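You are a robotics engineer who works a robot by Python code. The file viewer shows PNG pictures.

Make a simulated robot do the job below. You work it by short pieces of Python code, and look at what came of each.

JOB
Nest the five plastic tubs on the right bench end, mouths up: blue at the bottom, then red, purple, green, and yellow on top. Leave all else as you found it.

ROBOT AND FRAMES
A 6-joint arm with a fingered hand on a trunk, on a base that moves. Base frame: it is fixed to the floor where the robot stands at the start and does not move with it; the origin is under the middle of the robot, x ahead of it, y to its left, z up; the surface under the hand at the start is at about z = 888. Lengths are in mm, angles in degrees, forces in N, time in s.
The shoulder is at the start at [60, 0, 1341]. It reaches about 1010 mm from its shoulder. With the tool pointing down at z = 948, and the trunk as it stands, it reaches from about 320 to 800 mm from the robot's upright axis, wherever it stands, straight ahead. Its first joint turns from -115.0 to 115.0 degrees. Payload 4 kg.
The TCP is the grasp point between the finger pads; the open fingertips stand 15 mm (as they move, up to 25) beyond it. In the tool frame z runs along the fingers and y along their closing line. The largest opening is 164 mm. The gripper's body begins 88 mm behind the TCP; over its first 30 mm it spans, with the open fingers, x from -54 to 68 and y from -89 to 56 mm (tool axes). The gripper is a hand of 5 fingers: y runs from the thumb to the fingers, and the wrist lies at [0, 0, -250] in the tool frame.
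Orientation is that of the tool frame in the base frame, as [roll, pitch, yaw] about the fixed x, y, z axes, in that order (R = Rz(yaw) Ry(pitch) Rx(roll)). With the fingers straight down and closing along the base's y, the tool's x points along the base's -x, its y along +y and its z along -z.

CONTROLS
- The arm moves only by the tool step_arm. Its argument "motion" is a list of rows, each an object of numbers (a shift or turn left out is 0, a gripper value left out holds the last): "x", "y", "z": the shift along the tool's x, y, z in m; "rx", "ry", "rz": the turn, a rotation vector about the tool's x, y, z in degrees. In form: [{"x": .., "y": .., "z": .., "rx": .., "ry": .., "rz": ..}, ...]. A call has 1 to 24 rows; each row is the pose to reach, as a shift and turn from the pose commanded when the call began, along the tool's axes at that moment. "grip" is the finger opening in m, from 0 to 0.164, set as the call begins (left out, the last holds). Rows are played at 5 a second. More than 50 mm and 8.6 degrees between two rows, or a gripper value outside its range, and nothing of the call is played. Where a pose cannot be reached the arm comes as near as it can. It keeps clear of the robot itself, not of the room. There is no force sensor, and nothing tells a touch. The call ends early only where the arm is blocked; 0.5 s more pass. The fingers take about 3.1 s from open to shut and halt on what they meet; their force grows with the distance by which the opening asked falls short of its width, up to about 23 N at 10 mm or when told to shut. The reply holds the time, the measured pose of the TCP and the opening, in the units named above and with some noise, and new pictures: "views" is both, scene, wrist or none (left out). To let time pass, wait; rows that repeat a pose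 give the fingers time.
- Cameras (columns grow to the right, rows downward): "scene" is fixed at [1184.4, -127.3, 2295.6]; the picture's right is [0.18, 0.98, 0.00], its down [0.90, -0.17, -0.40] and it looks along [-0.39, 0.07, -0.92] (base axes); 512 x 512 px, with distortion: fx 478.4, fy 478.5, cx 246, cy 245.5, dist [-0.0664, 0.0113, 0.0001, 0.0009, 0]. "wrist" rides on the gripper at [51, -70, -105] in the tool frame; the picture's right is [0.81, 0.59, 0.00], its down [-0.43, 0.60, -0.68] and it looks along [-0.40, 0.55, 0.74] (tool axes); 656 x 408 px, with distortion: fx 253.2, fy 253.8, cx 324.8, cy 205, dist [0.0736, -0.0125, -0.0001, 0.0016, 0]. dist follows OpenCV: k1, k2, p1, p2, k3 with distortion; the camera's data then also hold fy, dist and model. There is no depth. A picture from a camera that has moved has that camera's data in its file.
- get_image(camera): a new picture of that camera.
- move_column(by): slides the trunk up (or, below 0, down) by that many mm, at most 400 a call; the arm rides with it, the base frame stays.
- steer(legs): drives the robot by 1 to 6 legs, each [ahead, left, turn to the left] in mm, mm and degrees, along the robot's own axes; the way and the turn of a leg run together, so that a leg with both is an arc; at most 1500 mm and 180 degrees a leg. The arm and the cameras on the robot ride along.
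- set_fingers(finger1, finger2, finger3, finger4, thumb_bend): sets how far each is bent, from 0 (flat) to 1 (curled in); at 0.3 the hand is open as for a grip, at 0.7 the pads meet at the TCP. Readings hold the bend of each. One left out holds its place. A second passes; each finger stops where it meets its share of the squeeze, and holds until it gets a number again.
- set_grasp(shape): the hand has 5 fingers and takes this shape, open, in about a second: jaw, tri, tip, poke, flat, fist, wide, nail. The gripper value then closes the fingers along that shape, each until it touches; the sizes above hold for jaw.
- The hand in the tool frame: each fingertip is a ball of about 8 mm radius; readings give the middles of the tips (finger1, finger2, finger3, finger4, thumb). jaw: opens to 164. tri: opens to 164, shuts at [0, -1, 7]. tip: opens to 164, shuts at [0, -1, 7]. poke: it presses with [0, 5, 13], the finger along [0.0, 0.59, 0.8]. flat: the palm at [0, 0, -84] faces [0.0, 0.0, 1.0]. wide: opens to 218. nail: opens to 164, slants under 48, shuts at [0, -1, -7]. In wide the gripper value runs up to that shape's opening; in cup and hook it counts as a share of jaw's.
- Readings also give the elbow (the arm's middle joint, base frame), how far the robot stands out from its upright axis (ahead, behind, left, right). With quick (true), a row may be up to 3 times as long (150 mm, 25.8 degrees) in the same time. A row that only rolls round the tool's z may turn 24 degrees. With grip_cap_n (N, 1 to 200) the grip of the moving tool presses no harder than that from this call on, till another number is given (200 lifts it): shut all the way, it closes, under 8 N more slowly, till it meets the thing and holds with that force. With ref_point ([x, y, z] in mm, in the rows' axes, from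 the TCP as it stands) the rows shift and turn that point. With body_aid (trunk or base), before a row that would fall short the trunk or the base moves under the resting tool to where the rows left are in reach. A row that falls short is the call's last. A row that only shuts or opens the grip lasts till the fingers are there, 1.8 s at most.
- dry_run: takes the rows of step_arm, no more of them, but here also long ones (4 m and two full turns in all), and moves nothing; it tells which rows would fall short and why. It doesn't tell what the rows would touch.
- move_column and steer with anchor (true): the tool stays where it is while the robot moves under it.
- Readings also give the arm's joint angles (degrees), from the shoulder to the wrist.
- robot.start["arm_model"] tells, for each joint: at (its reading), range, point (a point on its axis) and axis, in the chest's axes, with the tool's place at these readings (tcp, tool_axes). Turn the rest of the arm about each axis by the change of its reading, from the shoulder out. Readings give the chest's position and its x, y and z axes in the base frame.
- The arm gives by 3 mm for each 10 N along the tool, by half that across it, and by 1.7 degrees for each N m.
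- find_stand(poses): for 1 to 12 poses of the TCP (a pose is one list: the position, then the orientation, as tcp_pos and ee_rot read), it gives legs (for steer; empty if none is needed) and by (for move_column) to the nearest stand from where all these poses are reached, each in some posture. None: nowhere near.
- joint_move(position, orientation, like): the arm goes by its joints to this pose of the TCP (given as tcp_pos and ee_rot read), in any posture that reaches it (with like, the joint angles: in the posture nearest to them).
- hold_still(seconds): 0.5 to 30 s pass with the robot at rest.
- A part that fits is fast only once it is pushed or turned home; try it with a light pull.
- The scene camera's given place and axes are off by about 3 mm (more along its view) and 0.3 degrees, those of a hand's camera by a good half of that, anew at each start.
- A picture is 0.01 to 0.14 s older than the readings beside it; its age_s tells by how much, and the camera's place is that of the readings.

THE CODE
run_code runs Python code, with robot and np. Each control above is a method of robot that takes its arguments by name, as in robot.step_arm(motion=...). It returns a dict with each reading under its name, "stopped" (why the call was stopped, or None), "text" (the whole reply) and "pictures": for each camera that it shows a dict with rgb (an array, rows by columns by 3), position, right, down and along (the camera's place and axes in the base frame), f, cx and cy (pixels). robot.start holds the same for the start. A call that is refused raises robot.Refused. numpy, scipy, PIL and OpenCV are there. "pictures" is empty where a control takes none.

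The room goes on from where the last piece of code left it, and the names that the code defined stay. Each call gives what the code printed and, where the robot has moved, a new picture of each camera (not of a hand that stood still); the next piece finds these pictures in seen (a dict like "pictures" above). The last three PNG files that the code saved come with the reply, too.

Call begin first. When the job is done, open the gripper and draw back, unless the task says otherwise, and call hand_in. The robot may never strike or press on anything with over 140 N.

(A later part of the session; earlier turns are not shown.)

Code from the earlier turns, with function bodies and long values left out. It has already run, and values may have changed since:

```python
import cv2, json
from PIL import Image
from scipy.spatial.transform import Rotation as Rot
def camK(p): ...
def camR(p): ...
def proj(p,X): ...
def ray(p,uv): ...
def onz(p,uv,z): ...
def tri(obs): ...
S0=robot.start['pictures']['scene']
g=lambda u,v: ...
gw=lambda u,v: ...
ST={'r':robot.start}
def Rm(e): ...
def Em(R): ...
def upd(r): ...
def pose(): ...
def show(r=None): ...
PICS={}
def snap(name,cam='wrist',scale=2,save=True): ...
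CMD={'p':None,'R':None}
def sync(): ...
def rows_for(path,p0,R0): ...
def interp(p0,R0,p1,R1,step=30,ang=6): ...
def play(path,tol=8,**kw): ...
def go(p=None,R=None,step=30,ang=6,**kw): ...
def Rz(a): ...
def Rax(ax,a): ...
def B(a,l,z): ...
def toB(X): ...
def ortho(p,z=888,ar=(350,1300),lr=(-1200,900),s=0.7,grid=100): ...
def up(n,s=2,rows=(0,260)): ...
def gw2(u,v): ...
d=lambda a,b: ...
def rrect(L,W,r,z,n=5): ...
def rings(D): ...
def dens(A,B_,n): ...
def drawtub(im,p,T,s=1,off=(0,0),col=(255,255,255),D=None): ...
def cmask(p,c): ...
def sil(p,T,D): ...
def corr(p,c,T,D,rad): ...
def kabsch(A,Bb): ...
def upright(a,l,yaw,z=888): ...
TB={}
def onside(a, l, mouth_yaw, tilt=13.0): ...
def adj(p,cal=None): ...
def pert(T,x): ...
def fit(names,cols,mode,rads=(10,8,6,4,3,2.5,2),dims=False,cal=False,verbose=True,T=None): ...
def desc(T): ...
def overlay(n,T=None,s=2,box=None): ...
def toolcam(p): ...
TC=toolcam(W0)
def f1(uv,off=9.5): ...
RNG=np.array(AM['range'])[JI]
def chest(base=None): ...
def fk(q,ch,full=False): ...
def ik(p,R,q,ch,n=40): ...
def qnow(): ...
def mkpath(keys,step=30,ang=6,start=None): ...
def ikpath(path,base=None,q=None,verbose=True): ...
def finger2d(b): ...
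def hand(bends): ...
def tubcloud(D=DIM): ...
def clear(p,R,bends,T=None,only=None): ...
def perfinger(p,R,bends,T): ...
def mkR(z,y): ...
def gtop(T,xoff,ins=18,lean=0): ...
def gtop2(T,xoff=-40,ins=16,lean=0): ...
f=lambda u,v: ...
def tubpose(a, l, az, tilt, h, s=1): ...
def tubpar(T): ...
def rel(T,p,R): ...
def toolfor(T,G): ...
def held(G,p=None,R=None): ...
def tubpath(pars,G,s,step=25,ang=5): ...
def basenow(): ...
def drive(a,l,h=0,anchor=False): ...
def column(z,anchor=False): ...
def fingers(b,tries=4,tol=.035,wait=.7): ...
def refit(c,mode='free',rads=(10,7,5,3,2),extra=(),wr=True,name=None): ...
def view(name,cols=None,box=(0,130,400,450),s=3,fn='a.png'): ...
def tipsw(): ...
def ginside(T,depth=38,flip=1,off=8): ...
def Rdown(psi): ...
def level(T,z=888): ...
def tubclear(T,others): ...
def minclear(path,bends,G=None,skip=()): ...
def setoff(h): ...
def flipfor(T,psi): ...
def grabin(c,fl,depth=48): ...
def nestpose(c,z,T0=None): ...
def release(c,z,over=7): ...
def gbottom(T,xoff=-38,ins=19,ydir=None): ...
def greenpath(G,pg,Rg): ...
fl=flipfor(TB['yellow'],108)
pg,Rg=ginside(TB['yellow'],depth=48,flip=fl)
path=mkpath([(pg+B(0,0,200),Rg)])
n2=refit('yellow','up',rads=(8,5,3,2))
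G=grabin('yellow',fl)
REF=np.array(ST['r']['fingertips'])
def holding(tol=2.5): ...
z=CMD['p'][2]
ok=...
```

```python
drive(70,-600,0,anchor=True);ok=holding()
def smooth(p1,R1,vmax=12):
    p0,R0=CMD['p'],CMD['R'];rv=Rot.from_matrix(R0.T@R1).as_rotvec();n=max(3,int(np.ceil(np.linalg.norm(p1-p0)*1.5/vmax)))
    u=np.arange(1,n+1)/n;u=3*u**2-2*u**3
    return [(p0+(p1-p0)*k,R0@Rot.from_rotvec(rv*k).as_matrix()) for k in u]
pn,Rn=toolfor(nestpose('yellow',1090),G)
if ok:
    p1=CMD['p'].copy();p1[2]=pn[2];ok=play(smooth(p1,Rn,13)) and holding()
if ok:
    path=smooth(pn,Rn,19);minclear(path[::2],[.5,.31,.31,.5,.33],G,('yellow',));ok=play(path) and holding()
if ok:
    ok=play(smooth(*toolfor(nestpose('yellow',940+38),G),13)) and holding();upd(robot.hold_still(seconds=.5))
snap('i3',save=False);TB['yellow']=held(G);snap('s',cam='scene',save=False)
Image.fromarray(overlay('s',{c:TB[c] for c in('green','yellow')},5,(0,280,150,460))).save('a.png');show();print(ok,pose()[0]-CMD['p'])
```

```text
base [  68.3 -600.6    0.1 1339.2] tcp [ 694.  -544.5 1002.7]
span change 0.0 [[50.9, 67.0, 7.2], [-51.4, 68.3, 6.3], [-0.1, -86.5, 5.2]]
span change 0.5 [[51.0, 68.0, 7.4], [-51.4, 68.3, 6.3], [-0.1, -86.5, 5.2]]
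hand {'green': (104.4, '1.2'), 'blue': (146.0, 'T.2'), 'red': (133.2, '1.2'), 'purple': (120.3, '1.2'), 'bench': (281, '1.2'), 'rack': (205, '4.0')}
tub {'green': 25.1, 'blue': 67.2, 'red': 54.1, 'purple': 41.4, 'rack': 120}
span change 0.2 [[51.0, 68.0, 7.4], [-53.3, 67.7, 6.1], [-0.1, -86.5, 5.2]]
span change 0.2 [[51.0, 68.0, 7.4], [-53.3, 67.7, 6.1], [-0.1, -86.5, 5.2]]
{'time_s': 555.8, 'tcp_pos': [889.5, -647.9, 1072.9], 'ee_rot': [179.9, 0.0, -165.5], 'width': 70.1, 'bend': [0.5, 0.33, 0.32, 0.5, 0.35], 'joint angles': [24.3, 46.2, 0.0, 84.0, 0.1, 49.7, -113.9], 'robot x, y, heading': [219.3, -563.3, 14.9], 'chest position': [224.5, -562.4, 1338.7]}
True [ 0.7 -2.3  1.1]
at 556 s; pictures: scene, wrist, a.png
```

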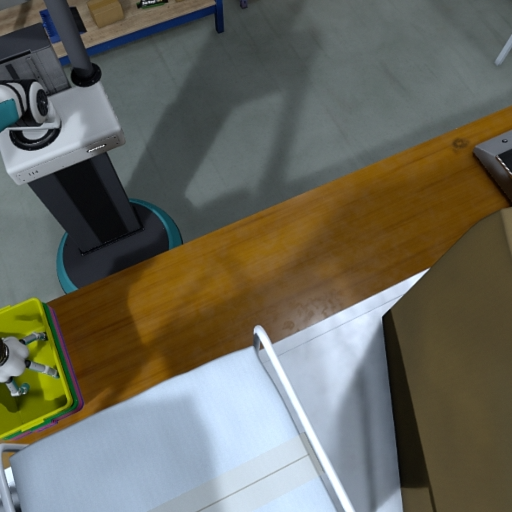

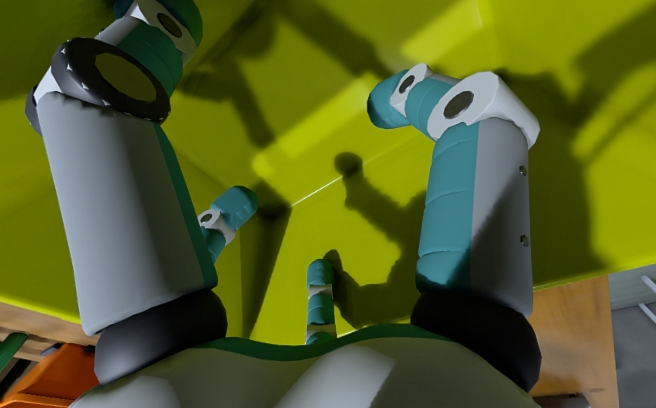

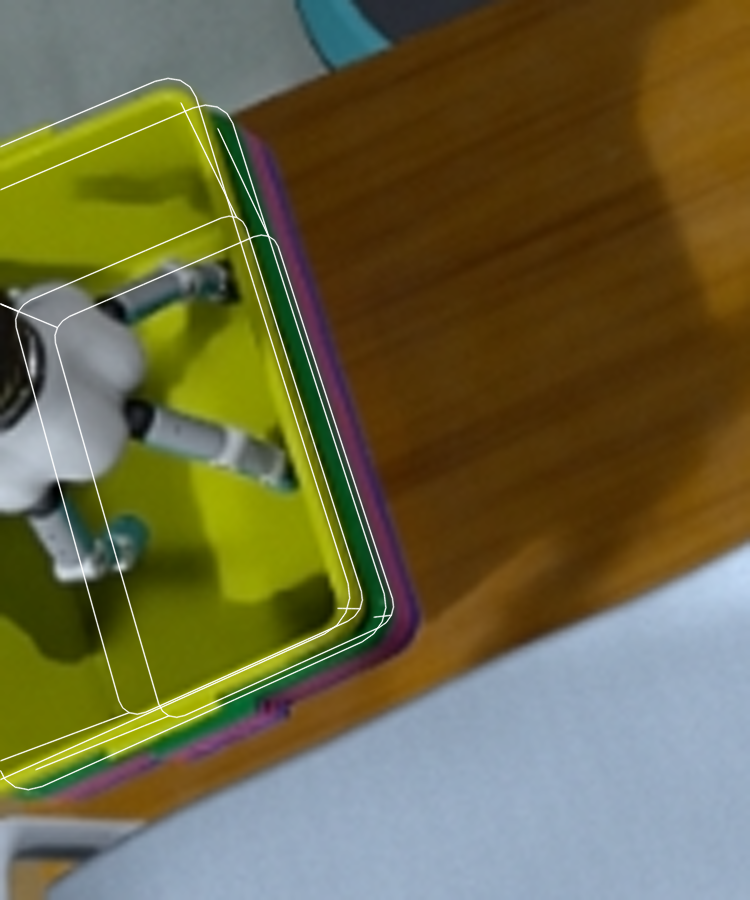

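```python
print(go(CMD['p']+B(0,2,0),step=3))
release('yellow',940.)
# side look: hand left of the stack, camera facing it
fingers([.6,.6,.6,.6,.6])
tz=B(0.25,-0.62,0)+np.array([0,0,-.74]);Rl=mkR(tz,B(0.55,-0.8,0)+np.array([0,0,.7]))
path=mkpath([(B(690,-560,1230),Rdown(0)),(B(660,-520,1150),Rdown(-70)),(B(655,-600,1010),Rl)],25,6);Q=ikpath(path);minclear(path,[.6]*5)
```

```text
True
True
[-0.6 -0.8  1.3] [[47.0, -15.1, 7.2], [51.0, 68.0, 7.4], [-53.3, 67.7, 6.1], [-47.0, -14.3, 6.7], [-0.1, -86.5, 5.2]]
[0.5, 0.5, 0.5, 0.5, 0.47] [[47.0, -15.1, 7.2], [30.0, 39.8, 6.1], [-28.5, 39.1, 6.1], [-47.0, -14.3, 6.7], [0.3, -65.7, 10.8]]
True
True
yellow bottom [ 694.8 -863.2  944.3] z-axis [0.002, 0.002, 1.0] x-axis [1.0, -0.009, -0.002] yaw -0.5 [('r101s', 9, 0.7), ('r101w', 95, 0.2)]
[0.6, 0.6, 0.6, 0.6, 0.6] [[27.0, -9.0, 7.2], [16.9, 23.5, 6.9], [-16.6, 23.9, 7.3], [-28.1, -8.6, 6.5], [-0.9, -28.5, 5.9]]
err 0.0 first [  22.5   32.7   81.3    0.    66.  -106. ] last [-18.5  47.4 108.5 -68.2  46.1 135.4] margin [89.5 43.3 38.3 95.8 15.  36.6] min|q6| 41 maxstep 9
hand {'green': (120.0, '3.1'), 'blue': (118.9, '3.1'), 'red': (118.7, '3.1'), 'purple': (120.8, '3.1'), 'yellow': (123.7, '3.1'), 'bench': (88, 'T.1'), 'rack': (216, '3.0')}
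at 567 s; pictures: scene, wrist, a.png, w_a.png
```

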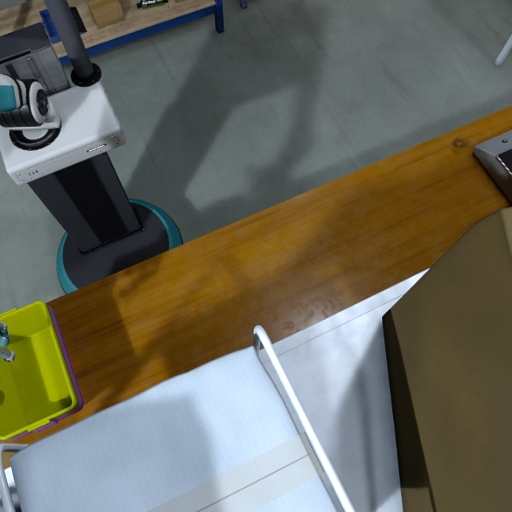

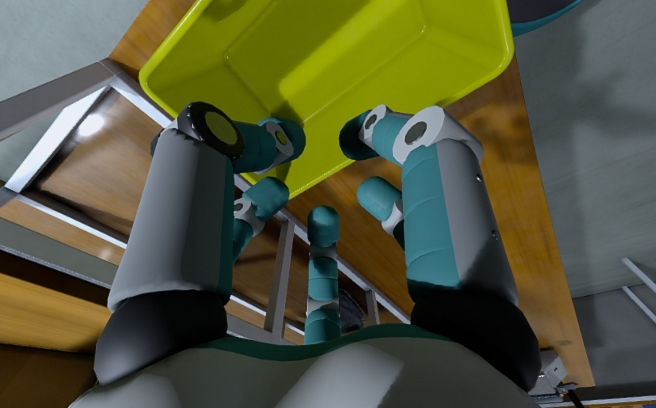

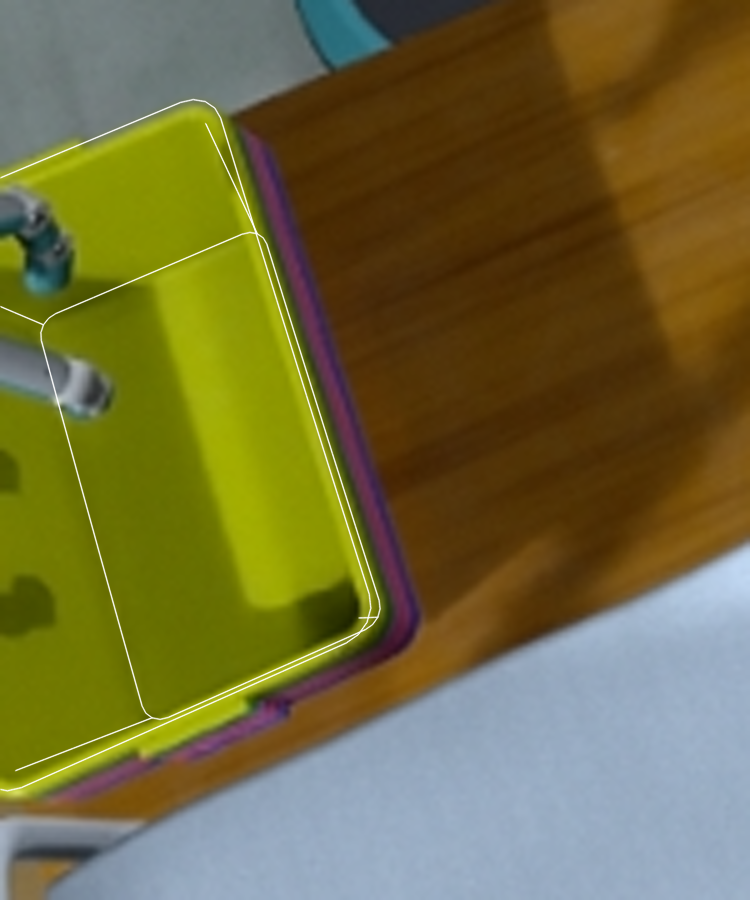

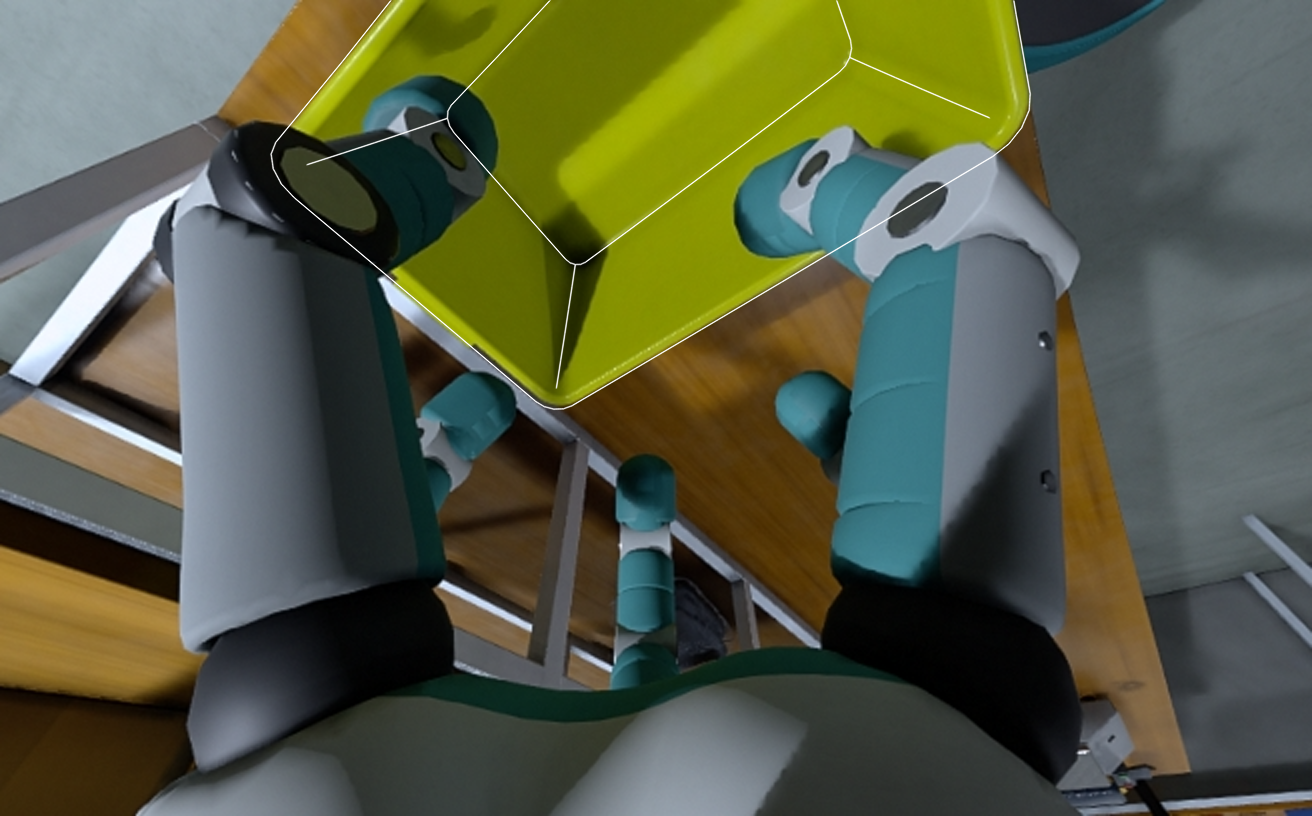

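```python
def camat(p,R):
    q=dict(TC);q['position']=p+R@TC['position'];q['right'],q['down'],q['along']=camR(TC)@R.T;return q
tz=B(0.30,-0.78,-.55);tz/=np.linalg.norm(tz);upv=np.array([0,0,1.]);R0_=mkR(tz,upv);Rl=R0_@Rz(-36)
pl=B(640,-590,1035)
print(proj(camat(pl,Rl),[B(545,-760,1075),B(845,-760,1075),B(575,-790,890),B(815,-790,890)]),toB(camat(pl,Rl)['position']))
path=mkpath([(B(690,-560,1230),Rdown(0)),(B(650,-520,1170),Rdown(-60)),(pl,Rl)],25,6);Q=ikpath(path);minclear(path,[.6]*5)
if np.minimum(Q-RNG[:,0],RNG[:,1]-Q).min()>3:
    print(play(path));upd(robot.hold_still(seconds=1));p=snap('side',save=False)
    Image.fromarray(cv2.resize(p['rgb'][::-1,::-1].copy(),None,fx=2.4,fy=2.4,interpolation=cv2.INTER_CUBIC)).save('side.png')
```

```text
[[179.  216. ]
 [414.5 200.9]
 [197.4  33.3]
 [391.4  66.1]] [ 591.5 -463.7 1020.4]
err 0.0 first [  22.5   32.7   81.3    0.    66.  -106. ] last [-25.2  50.2 108.3 -72.7  60.7 119.3] margin [86.8 42.9 38.2 91.3 15.  52.7] min|q6| 48 maxstep 8
hand {'green': (141.2, '3.2'), 'blue': (140.2, '4.2'), 'red': (140.4, '4.2'), 'purple': (142.6, '3.2'), 'yellow': (139.6, 'T.2'), 'bench': (108, 'cam'), 'rack': (216, '3.0')}
True
at 577 s; pictures: scene, wrist, side.png
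```

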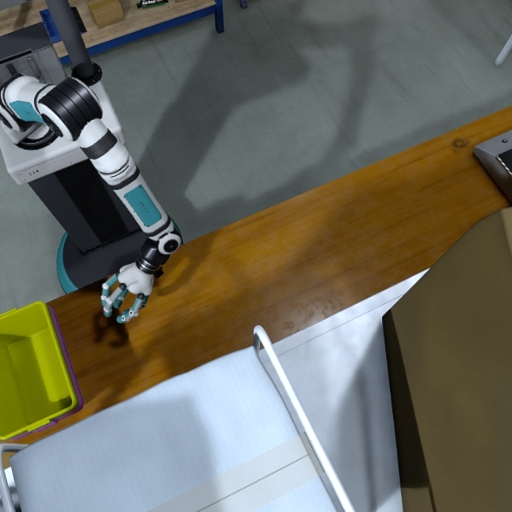

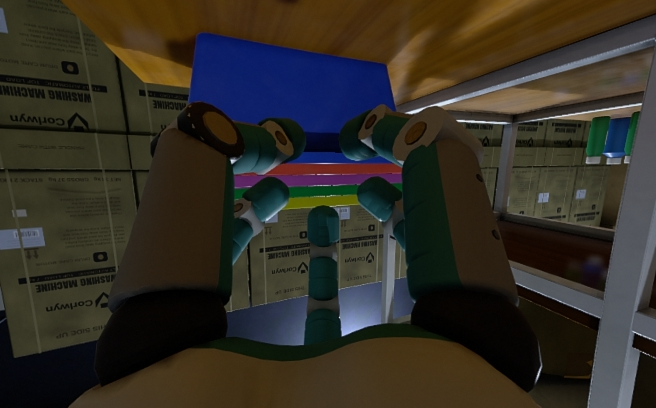

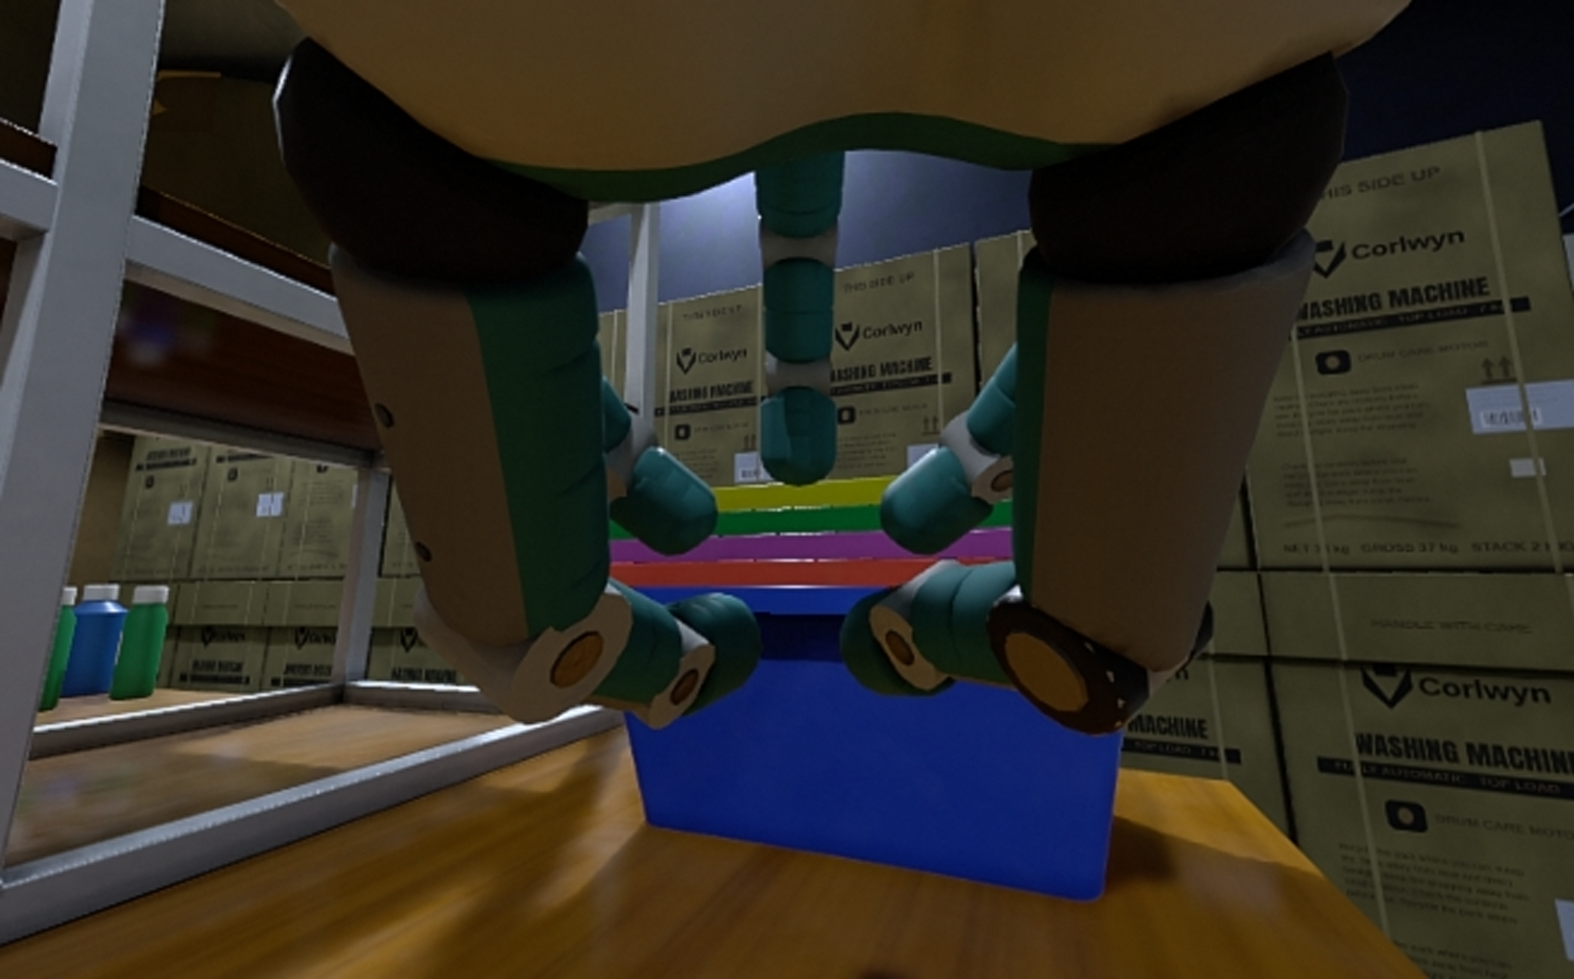

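```python
print(clear(pl,Rl,[.3]*5))
upd(robot.set_grasp(shape='jaw'));upd(robot.hold_still(seconds=1.5));p=snap('side2',save=False)
Image.fromarray(cv2.resize(p['rgb'][::-1,::-1].copy(),None,fx=2.2,fy=2.2,interpolation=cv2.INTER_CUBIC)).save('side.png')
path=mkpath([(B(620,-500,1180),Rdown(-60)),(B(590,-480,1260),Rdown(0))],25,6);ikpath(path);minclear(path,[.3]*5);print(play(path))
drive(-100,-400,0);upd(robot.hold_still(seconds=2))
e=snap('end',cam='scene',save=False)
Image.fromarray(cv2.resize(np.hstack([S0['rgb'],e['rgb']]),None,fx=1.5,fy=1.5,interpolation=cv2.INTER_CUBIC)).save('cmp.png');show()
```

```text
{'green': (110.3, '4.2'), 'blue': (112.3, '4.2'), 'red': (110.6, '4.2'), 'purple': (111.5, '4.2'), 'yellow': (112.4, '4.2'), 'bench': (74, '1.2'), 'rack': (239, '2.2')}
err 0.0 first [-24.3  46.2 109.3 -67.8  57.4 116. ] last [-14.2  10.7 109.2   0.1  60.   14.3] margin [87.7 28.7 36.9 96.2 21.  56. ] min|q6| 48 maxstep 7
hand {'green': (119.8, '4.2'), 'blue': (124.1, '4.2'), 'red': (121.7, '4.2'), 'purple': (121.8, '4.2'), 'yellow': (117.7, '3.2'), 'bench': (89, 'T.2'), 'rack': (240, '2.2')}
True
base [ -98.4 -404.9    0.4 1338.8] tcp [ 420.9 -283.3 1262.4]
{'time_s': 589.9, 'tcp_pos': [479.4, -166.6, 1262.4], 'ee_rot': [-179.9, -0.1, 104.9], 'width': 163.6, 'bend': [0.3, 0.3, 0.3, 0.3, 0.3], 'joint angles': [-14.1, 10.4, 0.0, 109.3, 0.2, 60.3, 14.3], 'robot x, y, heading': [8.2, -416.6, 15.2], 'chest position': [10.3, -412.7, 1338.8]}
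at 590 s; pictures: scene, wrist, side.png, cmp.png
```

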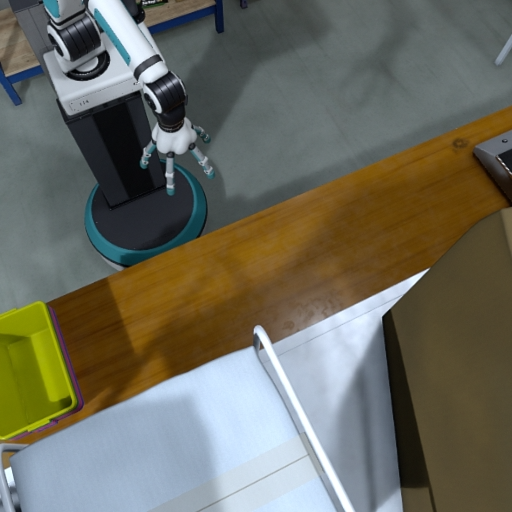

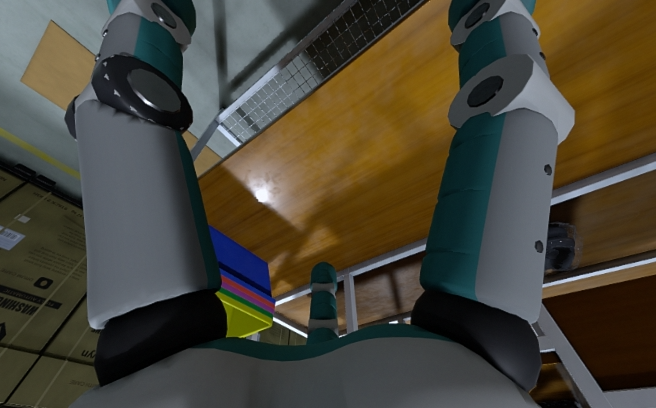

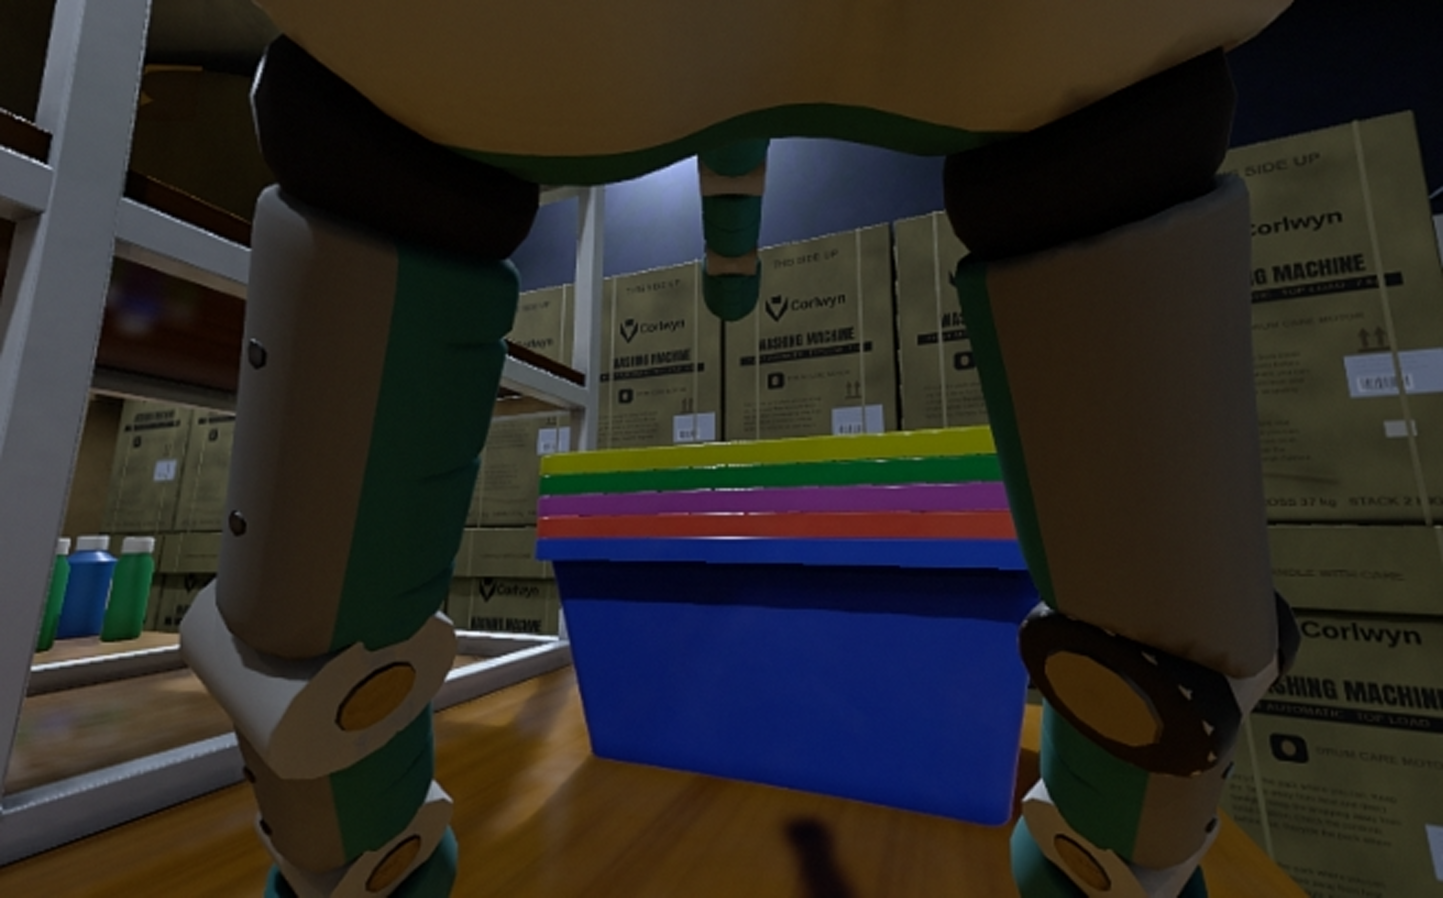

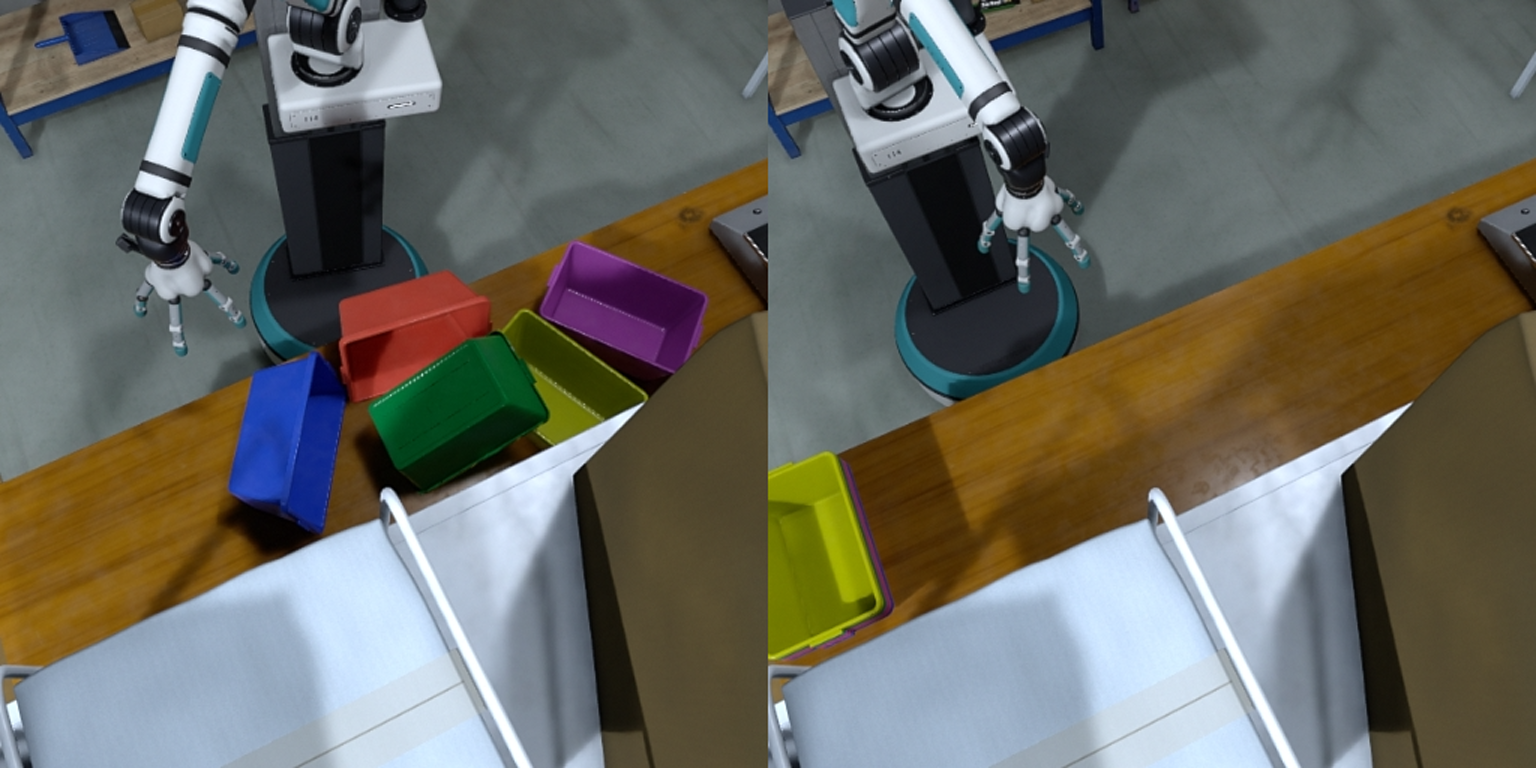

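Request:
hand_in()

```text
Handed in.
```

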